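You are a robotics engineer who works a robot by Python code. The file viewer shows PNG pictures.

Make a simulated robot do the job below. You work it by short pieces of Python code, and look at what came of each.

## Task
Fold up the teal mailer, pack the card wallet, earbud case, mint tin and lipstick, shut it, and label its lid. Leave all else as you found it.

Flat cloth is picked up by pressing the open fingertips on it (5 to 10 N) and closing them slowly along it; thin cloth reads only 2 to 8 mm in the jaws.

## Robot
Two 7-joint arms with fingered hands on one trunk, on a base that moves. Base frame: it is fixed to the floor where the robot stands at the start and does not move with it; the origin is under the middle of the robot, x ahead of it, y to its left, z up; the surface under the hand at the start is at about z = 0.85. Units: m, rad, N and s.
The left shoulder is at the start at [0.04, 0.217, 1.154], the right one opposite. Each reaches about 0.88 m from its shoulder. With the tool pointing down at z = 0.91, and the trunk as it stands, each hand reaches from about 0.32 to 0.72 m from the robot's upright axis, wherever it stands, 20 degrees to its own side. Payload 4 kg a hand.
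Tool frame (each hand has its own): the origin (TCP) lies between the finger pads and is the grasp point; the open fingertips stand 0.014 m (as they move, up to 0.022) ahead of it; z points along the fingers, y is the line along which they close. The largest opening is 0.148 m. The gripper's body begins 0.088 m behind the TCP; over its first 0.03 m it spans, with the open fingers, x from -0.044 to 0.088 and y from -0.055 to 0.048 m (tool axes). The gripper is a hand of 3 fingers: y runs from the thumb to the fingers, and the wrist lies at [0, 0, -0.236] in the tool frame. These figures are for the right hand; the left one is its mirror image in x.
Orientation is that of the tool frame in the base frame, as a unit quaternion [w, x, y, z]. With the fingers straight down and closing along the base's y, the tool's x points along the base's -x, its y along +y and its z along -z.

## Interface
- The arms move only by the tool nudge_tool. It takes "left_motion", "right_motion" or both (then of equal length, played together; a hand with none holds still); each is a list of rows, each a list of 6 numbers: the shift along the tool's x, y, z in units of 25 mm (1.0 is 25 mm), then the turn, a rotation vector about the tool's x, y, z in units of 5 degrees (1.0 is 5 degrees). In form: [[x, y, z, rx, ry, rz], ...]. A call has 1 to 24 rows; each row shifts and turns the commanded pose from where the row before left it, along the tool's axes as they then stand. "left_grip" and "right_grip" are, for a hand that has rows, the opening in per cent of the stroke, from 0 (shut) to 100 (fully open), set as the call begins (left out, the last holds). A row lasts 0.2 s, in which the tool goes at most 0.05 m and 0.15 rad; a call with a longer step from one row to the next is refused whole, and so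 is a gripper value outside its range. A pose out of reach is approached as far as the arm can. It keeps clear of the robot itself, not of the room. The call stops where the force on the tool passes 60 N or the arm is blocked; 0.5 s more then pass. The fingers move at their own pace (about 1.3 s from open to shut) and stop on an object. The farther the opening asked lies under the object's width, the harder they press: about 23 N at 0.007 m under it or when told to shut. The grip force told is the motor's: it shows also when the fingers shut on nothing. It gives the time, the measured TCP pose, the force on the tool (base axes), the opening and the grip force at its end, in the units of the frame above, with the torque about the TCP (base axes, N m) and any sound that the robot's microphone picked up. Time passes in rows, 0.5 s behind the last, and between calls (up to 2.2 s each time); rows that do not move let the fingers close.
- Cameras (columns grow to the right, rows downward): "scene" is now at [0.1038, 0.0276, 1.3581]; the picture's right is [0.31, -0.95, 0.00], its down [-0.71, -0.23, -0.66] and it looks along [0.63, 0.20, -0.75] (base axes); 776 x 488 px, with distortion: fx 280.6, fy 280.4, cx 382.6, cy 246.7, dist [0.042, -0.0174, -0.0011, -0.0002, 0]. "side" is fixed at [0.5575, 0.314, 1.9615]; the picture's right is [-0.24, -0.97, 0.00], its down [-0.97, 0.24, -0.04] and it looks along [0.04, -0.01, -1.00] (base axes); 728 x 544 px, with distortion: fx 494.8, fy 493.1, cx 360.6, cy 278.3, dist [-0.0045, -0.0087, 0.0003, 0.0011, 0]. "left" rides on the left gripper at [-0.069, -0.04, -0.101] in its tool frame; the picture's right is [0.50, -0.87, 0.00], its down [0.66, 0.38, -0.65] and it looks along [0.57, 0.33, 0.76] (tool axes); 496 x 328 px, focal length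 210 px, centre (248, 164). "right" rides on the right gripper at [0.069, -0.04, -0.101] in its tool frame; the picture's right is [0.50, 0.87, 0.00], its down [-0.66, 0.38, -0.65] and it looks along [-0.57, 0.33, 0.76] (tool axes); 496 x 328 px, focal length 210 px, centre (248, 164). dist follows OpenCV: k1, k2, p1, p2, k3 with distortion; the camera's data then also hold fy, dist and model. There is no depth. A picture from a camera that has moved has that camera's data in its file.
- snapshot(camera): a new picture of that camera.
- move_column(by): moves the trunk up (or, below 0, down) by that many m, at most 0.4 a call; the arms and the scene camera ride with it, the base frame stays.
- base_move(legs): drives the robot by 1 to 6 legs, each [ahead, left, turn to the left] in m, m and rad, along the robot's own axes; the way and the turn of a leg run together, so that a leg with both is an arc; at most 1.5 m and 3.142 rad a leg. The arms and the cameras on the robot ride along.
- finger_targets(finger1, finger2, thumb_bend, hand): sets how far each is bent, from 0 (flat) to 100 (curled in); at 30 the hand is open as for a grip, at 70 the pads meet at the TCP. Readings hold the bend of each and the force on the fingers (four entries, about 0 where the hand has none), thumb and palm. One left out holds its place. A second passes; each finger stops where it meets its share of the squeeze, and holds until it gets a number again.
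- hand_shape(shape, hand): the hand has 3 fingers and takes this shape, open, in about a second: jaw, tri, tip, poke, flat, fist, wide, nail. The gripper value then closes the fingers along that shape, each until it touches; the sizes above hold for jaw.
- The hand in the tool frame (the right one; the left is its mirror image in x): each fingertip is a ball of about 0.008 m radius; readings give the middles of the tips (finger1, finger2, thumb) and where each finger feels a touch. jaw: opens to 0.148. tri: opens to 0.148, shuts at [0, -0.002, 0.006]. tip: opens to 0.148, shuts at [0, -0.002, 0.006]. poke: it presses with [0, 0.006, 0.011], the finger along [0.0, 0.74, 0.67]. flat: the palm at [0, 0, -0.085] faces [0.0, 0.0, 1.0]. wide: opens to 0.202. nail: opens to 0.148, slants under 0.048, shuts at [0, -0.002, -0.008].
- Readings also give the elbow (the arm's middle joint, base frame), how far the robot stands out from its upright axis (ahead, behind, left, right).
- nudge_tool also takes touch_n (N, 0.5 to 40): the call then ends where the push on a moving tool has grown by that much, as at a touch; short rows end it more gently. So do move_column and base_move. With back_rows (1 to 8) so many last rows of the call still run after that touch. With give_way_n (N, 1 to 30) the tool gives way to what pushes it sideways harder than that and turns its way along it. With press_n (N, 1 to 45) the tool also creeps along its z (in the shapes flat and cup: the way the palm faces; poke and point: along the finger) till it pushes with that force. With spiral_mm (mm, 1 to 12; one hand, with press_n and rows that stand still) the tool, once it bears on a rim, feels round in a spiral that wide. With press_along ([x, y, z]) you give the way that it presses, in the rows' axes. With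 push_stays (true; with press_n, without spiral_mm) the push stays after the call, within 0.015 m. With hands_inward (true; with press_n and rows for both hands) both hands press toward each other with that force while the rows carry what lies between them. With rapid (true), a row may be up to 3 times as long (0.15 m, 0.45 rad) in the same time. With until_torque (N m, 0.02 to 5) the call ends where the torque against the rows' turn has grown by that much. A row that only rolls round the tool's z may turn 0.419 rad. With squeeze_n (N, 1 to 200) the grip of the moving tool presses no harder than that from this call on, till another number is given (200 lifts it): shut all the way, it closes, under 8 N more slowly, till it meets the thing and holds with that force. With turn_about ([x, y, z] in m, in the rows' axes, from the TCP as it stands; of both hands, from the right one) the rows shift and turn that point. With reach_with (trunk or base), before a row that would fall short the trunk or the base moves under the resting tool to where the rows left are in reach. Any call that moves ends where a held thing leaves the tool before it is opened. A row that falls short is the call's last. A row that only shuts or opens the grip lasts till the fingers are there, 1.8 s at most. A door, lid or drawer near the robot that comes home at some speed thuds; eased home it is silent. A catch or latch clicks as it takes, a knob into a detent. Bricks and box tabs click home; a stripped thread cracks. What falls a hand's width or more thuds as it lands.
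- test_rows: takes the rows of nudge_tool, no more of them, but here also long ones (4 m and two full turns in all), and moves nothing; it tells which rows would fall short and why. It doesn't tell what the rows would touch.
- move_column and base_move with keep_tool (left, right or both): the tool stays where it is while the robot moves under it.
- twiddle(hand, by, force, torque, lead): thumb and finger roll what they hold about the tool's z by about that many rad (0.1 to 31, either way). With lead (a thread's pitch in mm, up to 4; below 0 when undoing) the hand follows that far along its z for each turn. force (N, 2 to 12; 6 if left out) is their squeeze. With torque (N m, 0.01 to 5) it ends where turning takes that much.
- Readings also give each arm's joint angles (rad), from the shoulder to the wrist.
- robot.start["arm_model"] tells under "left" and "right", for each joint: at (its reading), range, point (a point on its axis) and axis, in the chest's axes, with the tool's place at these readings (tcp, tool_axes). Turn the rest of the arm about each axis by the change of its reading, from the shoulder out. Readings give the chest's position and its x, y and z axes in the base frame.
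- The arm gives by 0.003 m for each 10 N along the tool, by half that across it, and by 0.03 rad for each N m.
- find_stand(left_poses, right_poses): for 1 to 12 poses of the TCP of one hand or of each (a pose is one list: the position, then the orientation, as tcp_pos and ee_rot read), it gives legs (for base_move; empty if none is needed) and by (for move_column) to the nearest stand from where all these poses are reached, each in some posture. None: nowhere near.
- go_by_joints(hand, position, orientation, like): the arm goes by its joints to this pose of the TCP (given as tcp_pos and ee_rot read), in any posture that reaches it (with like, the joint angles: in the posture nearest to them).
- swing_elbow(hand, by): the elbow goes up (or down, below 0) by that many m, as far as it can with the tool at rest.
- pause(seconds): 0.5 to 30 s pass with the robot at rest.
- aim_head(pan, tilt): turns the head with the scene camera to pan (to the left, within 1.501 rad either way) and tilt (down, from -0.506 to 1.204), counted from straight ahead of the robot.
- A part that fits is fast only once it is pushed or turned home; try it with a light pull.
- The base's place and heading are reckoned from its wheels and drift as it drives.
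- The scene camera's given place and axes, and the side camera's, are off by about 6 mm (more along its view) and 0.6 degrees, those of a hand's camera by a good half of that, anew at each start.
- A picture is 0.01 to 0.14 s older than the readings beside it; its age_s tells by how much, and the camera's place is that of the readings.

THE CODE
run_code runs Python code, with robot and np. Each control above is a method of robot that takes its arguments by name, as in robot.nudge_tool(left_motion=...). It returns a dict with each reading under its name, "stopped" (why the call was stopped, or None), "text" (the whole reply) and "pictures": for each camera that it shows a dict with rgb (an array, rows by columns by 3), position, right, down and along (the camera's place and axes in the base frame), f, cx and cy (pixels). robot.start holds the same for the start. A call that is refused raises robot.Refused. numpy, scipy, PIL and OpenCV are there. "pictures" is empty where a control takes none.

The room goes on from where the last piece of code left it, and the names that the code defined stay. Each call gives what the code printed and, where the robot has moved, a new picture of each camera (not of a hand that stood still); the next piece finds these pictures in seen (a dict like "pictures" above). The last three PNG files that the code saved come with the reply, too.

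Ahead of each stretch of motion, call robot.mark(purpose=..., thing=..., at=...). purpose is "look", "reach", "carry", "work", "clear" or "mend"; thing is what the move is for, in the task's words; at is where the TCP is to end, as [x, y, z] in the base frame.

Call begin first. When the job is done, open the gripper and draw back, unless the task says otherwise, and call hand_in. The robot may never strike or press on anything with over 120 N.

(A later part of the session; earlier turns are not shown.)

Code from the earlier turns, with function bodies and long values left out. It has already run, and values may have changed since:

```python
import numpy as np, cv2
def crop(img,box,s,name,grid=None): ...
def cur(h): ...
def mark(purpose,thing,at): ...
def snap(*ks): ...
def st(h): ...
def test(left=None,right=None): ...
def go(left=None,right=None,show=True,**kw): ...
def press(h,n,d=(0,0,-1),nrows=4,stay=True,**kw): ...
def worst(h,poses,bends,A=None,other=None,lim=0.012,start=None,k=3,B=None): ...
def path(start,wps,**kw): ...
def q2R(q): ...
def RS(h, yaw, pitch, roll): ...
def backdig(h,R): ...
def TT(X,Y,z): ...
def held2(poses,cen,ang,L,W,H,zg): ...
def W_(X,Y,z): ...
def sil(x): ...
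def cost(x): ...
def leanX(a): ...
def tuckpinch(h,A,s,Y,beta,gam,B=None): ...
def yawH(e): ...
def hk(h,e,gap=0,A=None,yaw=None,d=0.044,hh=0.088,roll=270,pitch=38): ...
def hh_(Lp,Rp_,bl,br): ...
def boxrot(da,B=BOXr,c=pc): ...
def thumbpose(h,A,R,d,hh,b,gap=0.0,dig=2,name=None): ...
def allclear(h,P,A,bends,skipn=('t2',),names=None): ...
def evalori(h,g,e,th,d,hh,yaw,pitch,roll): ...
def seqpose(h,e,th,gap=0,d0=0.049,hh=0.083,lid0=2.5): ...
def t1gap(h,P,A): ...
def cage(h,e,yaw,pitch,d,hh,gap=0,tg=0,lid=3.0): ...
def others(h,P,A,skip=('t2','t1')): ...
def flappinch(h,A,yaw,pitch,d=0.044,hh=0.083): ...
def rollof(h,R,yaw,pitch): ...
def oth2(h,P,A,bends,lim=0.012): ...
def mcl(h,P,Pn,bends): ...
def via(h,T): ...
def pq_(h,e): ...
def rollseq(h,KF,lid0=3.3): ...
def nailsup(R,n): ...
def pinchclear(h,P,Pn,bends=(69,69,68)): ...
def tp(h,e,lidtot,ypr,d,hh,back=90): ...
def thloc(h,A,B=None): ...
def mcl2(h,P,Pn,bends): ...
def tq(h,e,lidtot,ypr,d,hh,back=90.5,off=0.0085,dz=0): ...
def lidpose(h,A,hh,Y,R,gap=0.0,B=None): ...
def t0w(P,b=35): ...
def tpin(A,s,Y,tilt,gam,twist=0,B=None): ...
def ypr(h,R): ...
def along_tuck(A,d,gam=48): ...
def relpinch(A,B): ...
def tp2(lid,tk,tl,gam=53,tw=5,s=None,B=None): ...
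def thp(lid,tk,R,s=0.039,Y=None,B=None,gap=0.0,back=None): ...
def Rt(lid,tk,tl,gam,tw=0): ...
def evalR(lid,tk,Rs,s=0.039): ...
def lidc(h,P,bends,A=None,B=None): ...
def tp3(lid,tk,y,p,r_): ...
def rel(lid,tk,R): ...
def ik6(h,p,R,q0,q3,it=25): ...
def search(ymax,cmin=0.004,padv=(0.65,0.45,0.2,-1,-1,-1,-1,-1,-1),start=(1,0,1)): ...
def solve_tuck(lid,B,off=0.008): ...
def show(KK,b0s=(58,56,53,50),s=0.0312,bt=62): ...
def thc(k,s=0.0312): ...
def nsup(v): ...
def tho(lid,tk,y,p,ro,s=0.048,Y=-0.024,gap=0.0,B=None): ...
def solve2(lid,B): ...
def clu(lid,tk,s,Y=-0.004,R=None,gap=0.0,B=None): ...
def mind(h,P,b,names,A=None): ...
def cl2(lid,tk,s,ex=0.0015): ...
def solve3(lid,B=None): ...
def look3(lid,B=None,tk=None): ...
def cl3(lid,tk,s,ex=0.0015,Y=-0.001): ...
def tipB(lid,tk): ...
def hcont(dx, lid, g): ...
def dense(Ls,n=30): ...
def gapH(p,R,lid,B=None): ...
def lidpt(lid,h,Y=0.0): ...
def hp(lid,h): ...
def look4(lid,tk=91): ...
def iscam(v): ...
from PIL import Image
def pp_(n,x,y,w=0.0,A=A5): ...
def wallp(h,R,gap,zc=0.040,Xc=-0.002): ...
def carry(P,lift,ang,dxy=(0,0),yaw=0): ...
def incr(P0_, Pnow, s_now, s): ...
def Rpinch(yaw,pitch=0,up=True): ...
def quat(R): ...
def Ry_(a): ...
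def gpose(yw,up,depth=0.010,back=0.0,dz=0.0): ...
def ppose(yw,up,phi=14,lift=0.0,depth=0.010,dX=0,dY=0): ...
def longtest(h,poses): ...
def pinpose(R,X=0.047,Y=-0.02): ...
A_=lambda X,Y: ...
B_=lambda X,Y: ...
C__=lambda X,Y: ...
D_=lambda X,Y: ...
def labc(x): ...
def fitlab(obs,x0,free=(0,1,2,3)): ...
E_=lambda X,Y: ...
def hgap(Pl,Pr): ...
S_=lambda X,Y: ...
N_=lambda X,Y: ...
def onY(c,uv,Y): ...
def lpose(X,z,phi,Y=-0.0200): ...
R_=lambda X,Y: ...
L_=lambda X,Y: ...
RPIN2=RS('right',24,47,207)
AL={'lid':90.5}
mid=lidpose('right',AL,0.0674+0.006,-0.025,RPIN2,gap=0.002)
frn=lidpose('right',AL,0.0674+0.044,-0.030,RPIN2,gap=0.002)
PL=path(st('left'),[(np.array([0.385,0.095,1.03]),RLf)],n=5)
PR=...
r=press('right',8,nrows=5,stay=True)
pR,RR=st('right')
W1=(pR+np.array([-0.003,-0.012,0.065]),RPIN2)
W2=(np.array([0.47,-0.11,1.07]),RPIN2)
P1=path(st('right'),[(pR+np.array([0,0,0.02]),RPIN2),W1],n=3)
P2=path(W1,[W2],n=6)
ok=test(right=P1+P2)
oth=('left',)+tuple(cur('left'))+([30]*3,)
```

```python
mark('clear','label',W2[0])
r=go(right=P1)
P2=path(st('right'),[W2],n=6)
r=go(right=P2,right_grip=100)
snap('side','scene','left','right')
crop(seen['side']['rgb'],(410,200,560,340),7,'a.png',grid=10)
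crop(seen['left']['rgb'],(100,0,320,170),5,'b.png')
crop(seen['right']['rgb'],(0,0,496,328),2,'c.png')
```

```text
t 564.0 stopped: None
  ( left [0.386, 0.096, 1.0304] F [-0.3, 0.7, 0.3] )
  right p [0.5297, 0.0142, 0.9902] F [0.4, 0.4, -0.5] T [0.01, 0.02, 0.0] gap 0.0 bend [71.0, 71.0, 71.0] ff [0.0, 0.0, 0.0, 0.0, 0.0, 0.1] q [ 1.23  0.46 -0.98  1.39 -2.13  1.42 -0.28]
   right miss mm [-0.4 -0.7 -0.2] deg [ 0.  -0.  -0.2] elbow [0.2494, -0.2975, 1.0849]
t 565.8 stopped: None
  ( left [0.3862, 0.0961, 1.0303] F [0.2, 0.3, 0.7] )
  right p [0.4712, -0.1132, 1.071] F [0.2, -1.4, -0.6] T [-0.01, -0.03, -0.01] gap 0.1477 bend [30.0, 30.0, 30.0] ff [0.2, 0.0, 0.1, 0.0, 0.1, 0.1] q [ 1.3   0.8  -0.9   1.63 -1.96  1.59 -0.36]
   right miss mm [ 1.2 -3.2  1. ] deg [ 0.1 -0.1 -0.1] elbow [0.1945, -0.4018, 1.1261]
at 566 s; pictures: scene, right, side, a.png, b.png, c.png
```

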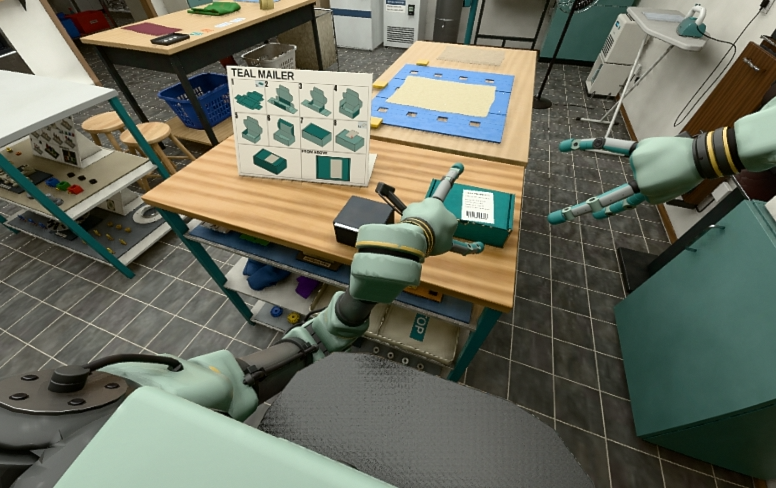

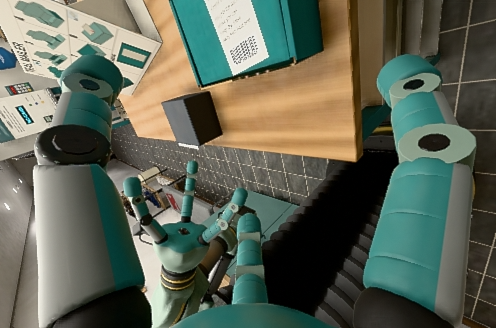

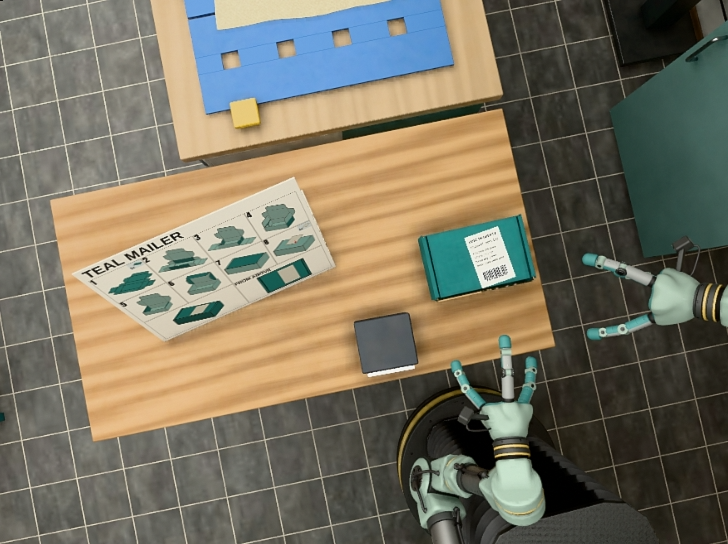

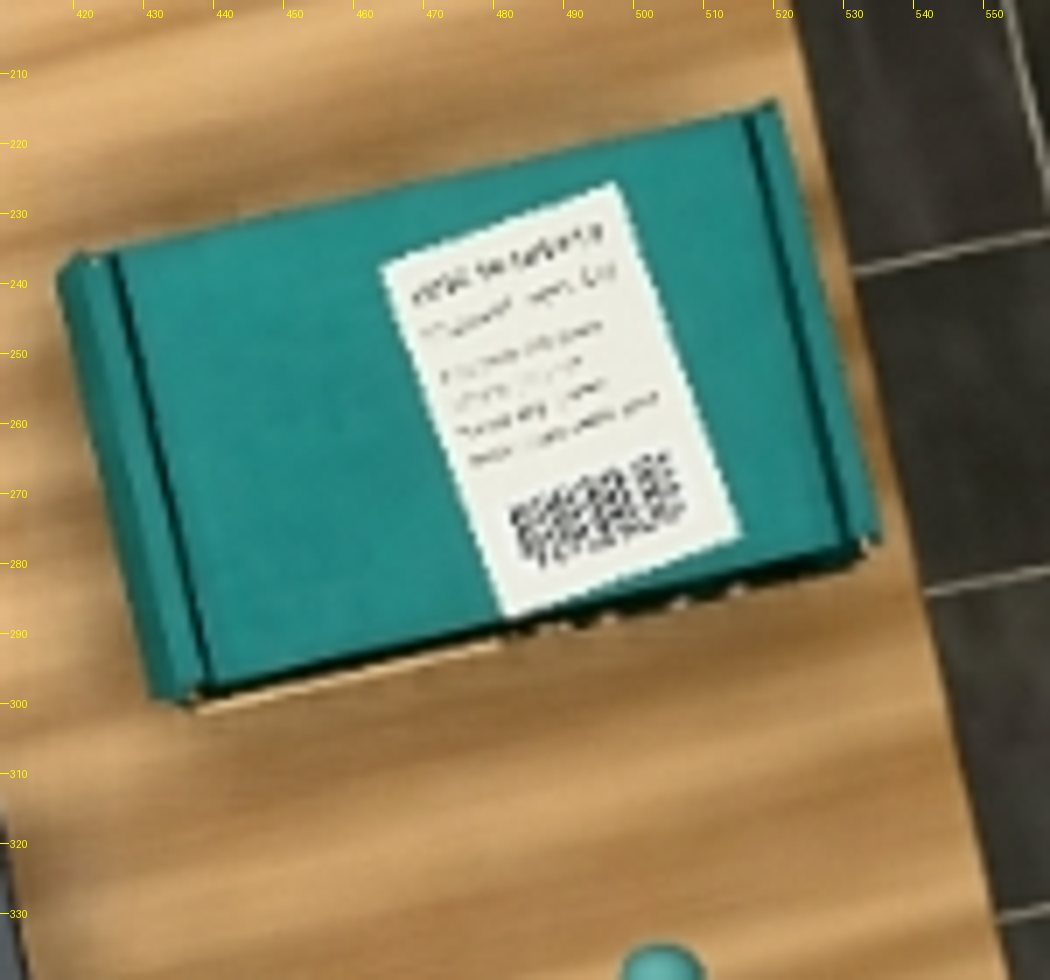

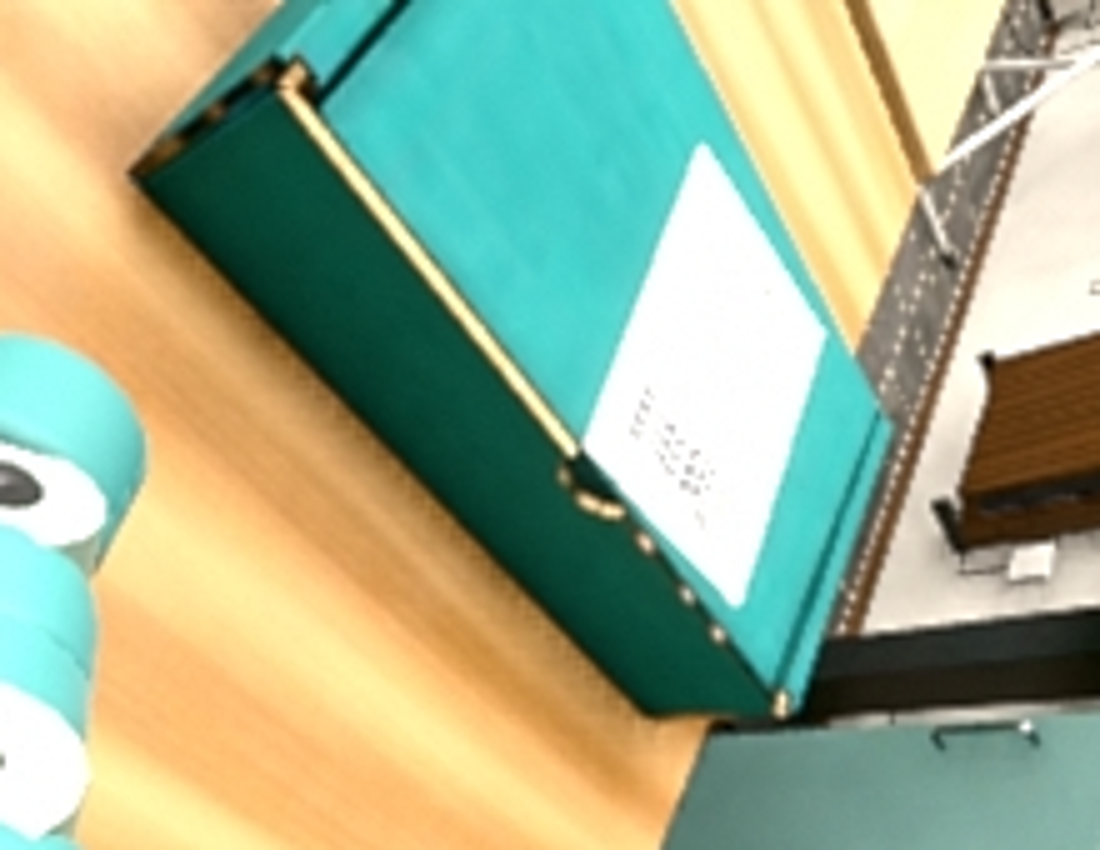

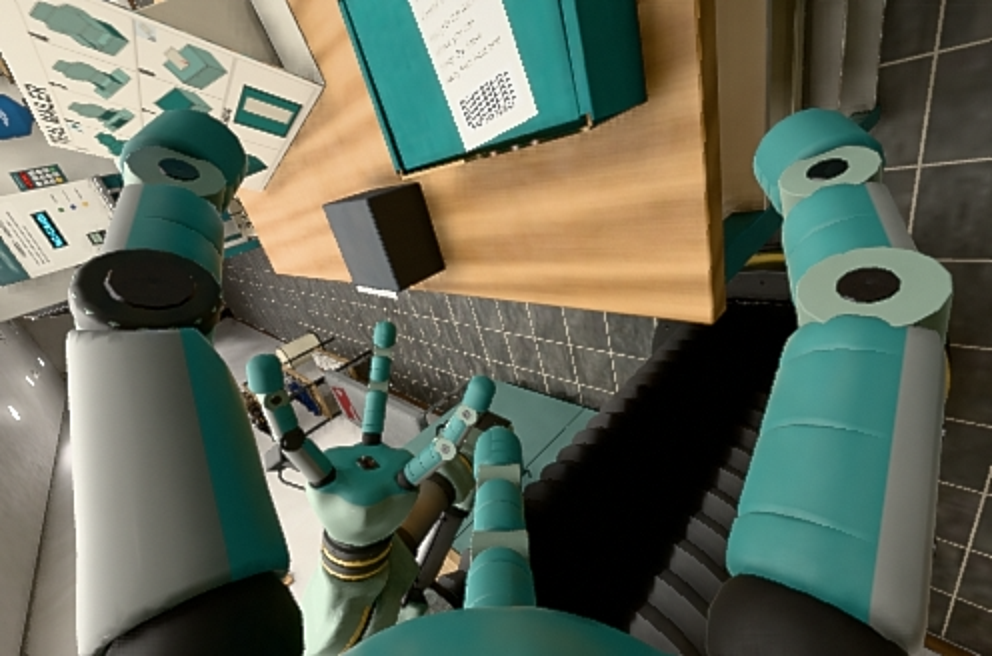

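```python
s0=robot.start['pictures']['side']['rgb']; s1=seen['side']['rgb']
Image.fromarray(np.hstack([s0,s1])).save('a.png')
d=np.abs(s0.astype(float)/s0.mean()-s1.astype(float)/s1.mean()).sum(2)
Image.fromarray(np.clip(d*160,0,255).astype(np.uint8)).resize((1456,1088)).save('b.png')
crop(seen['scene']['rgb'],(222,55,392,195),7,'c.png')
```

```text
at 566 s; pictures: a.png, b.png, c.png
```

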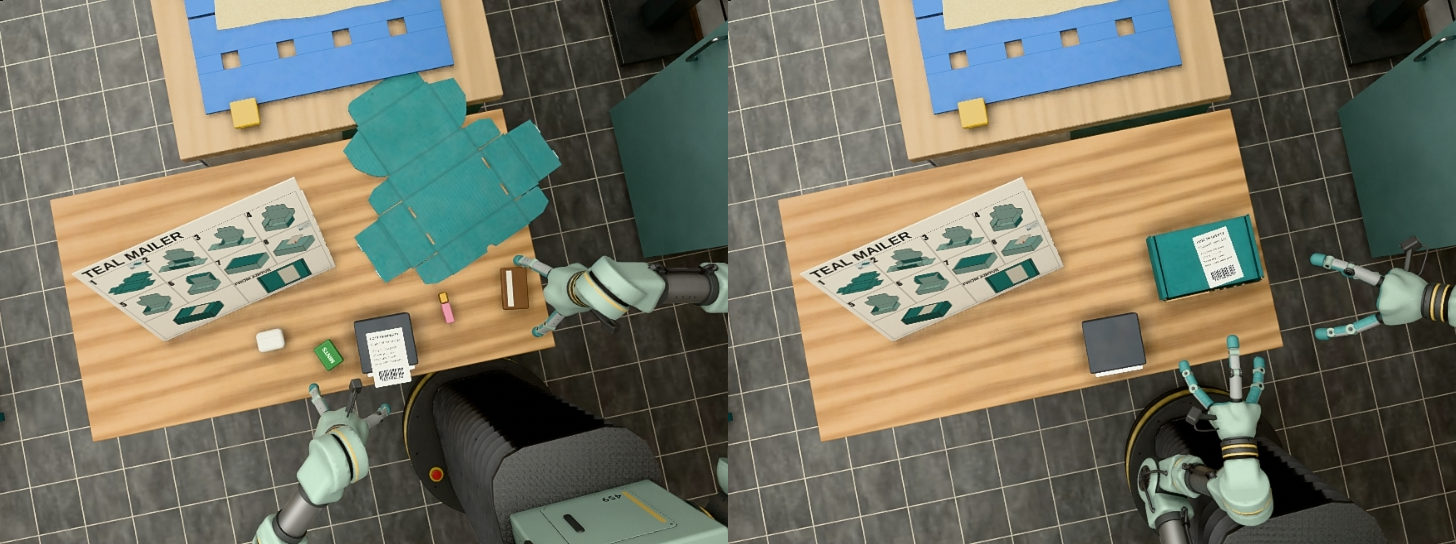

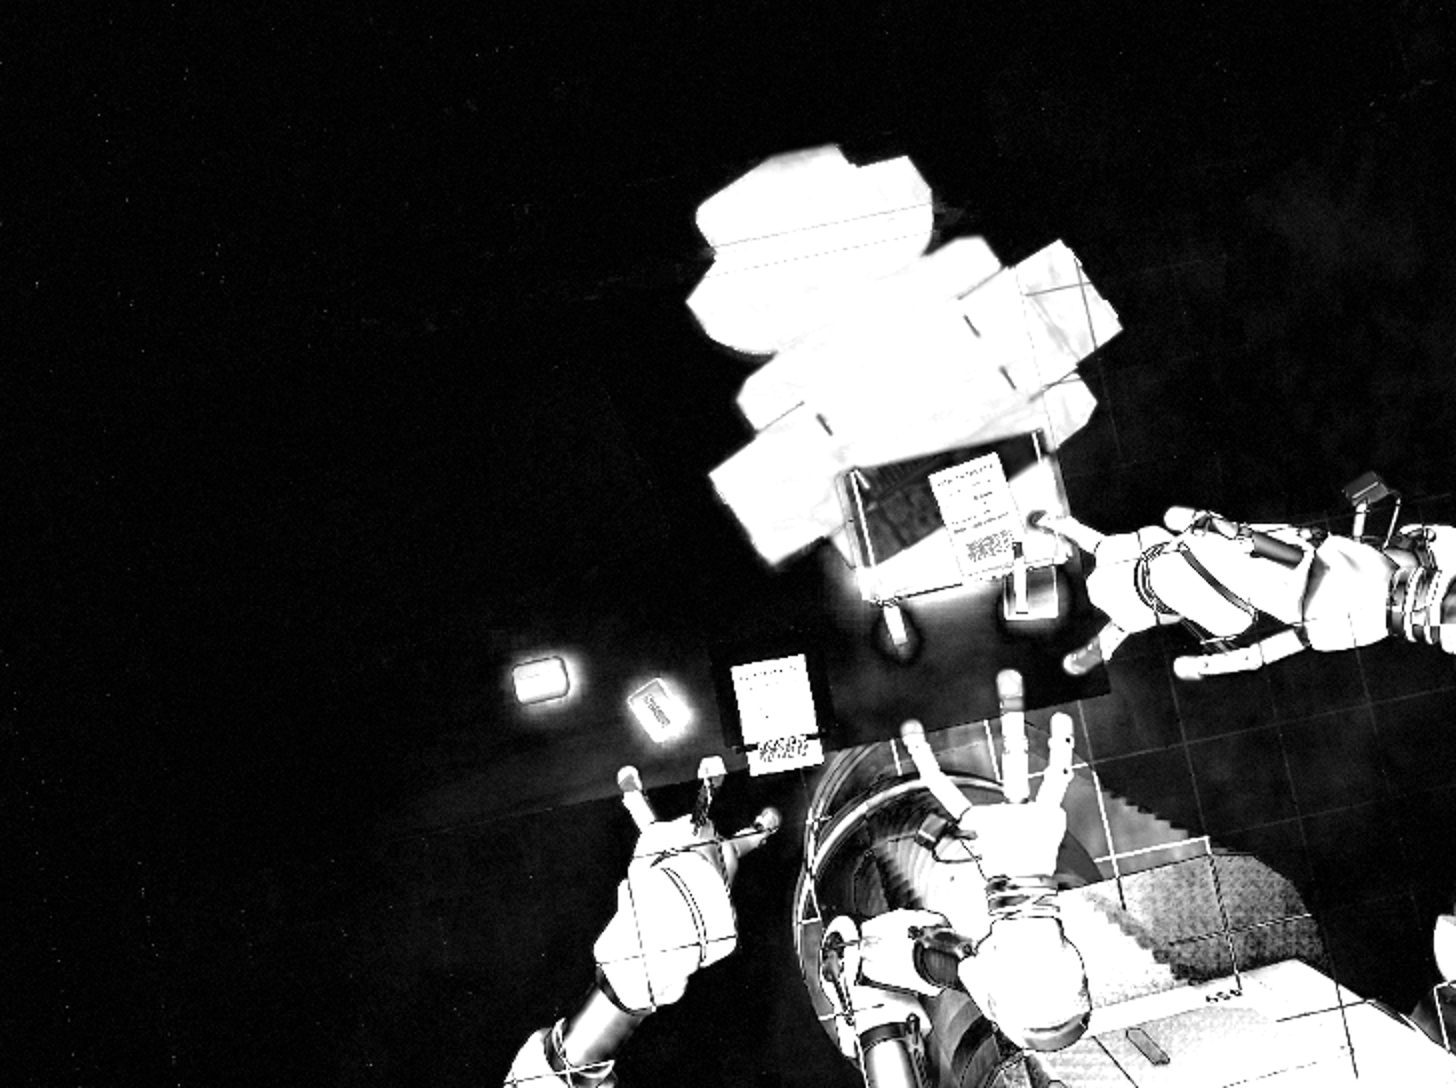

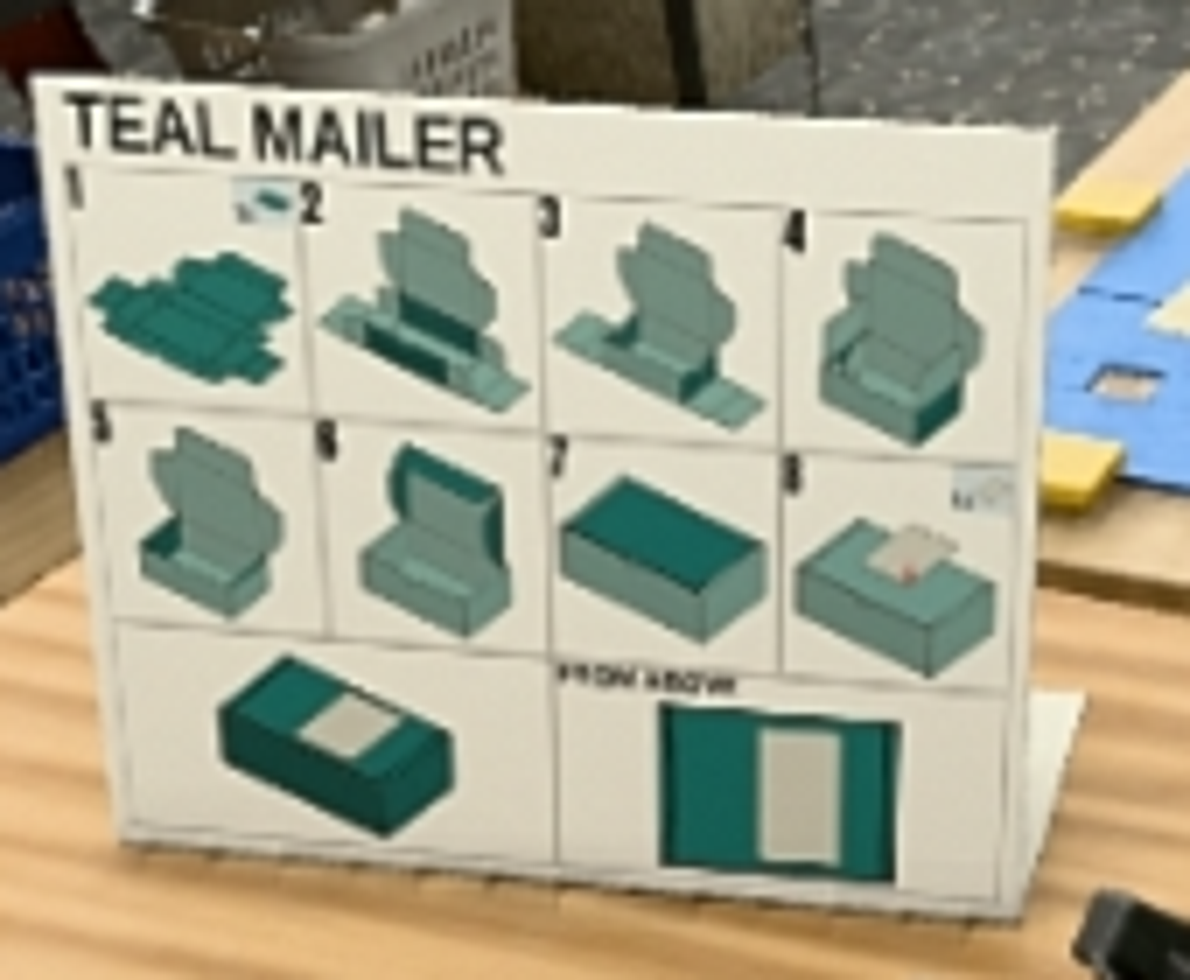

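Request:
hand_in()

```text
Handed in.
```

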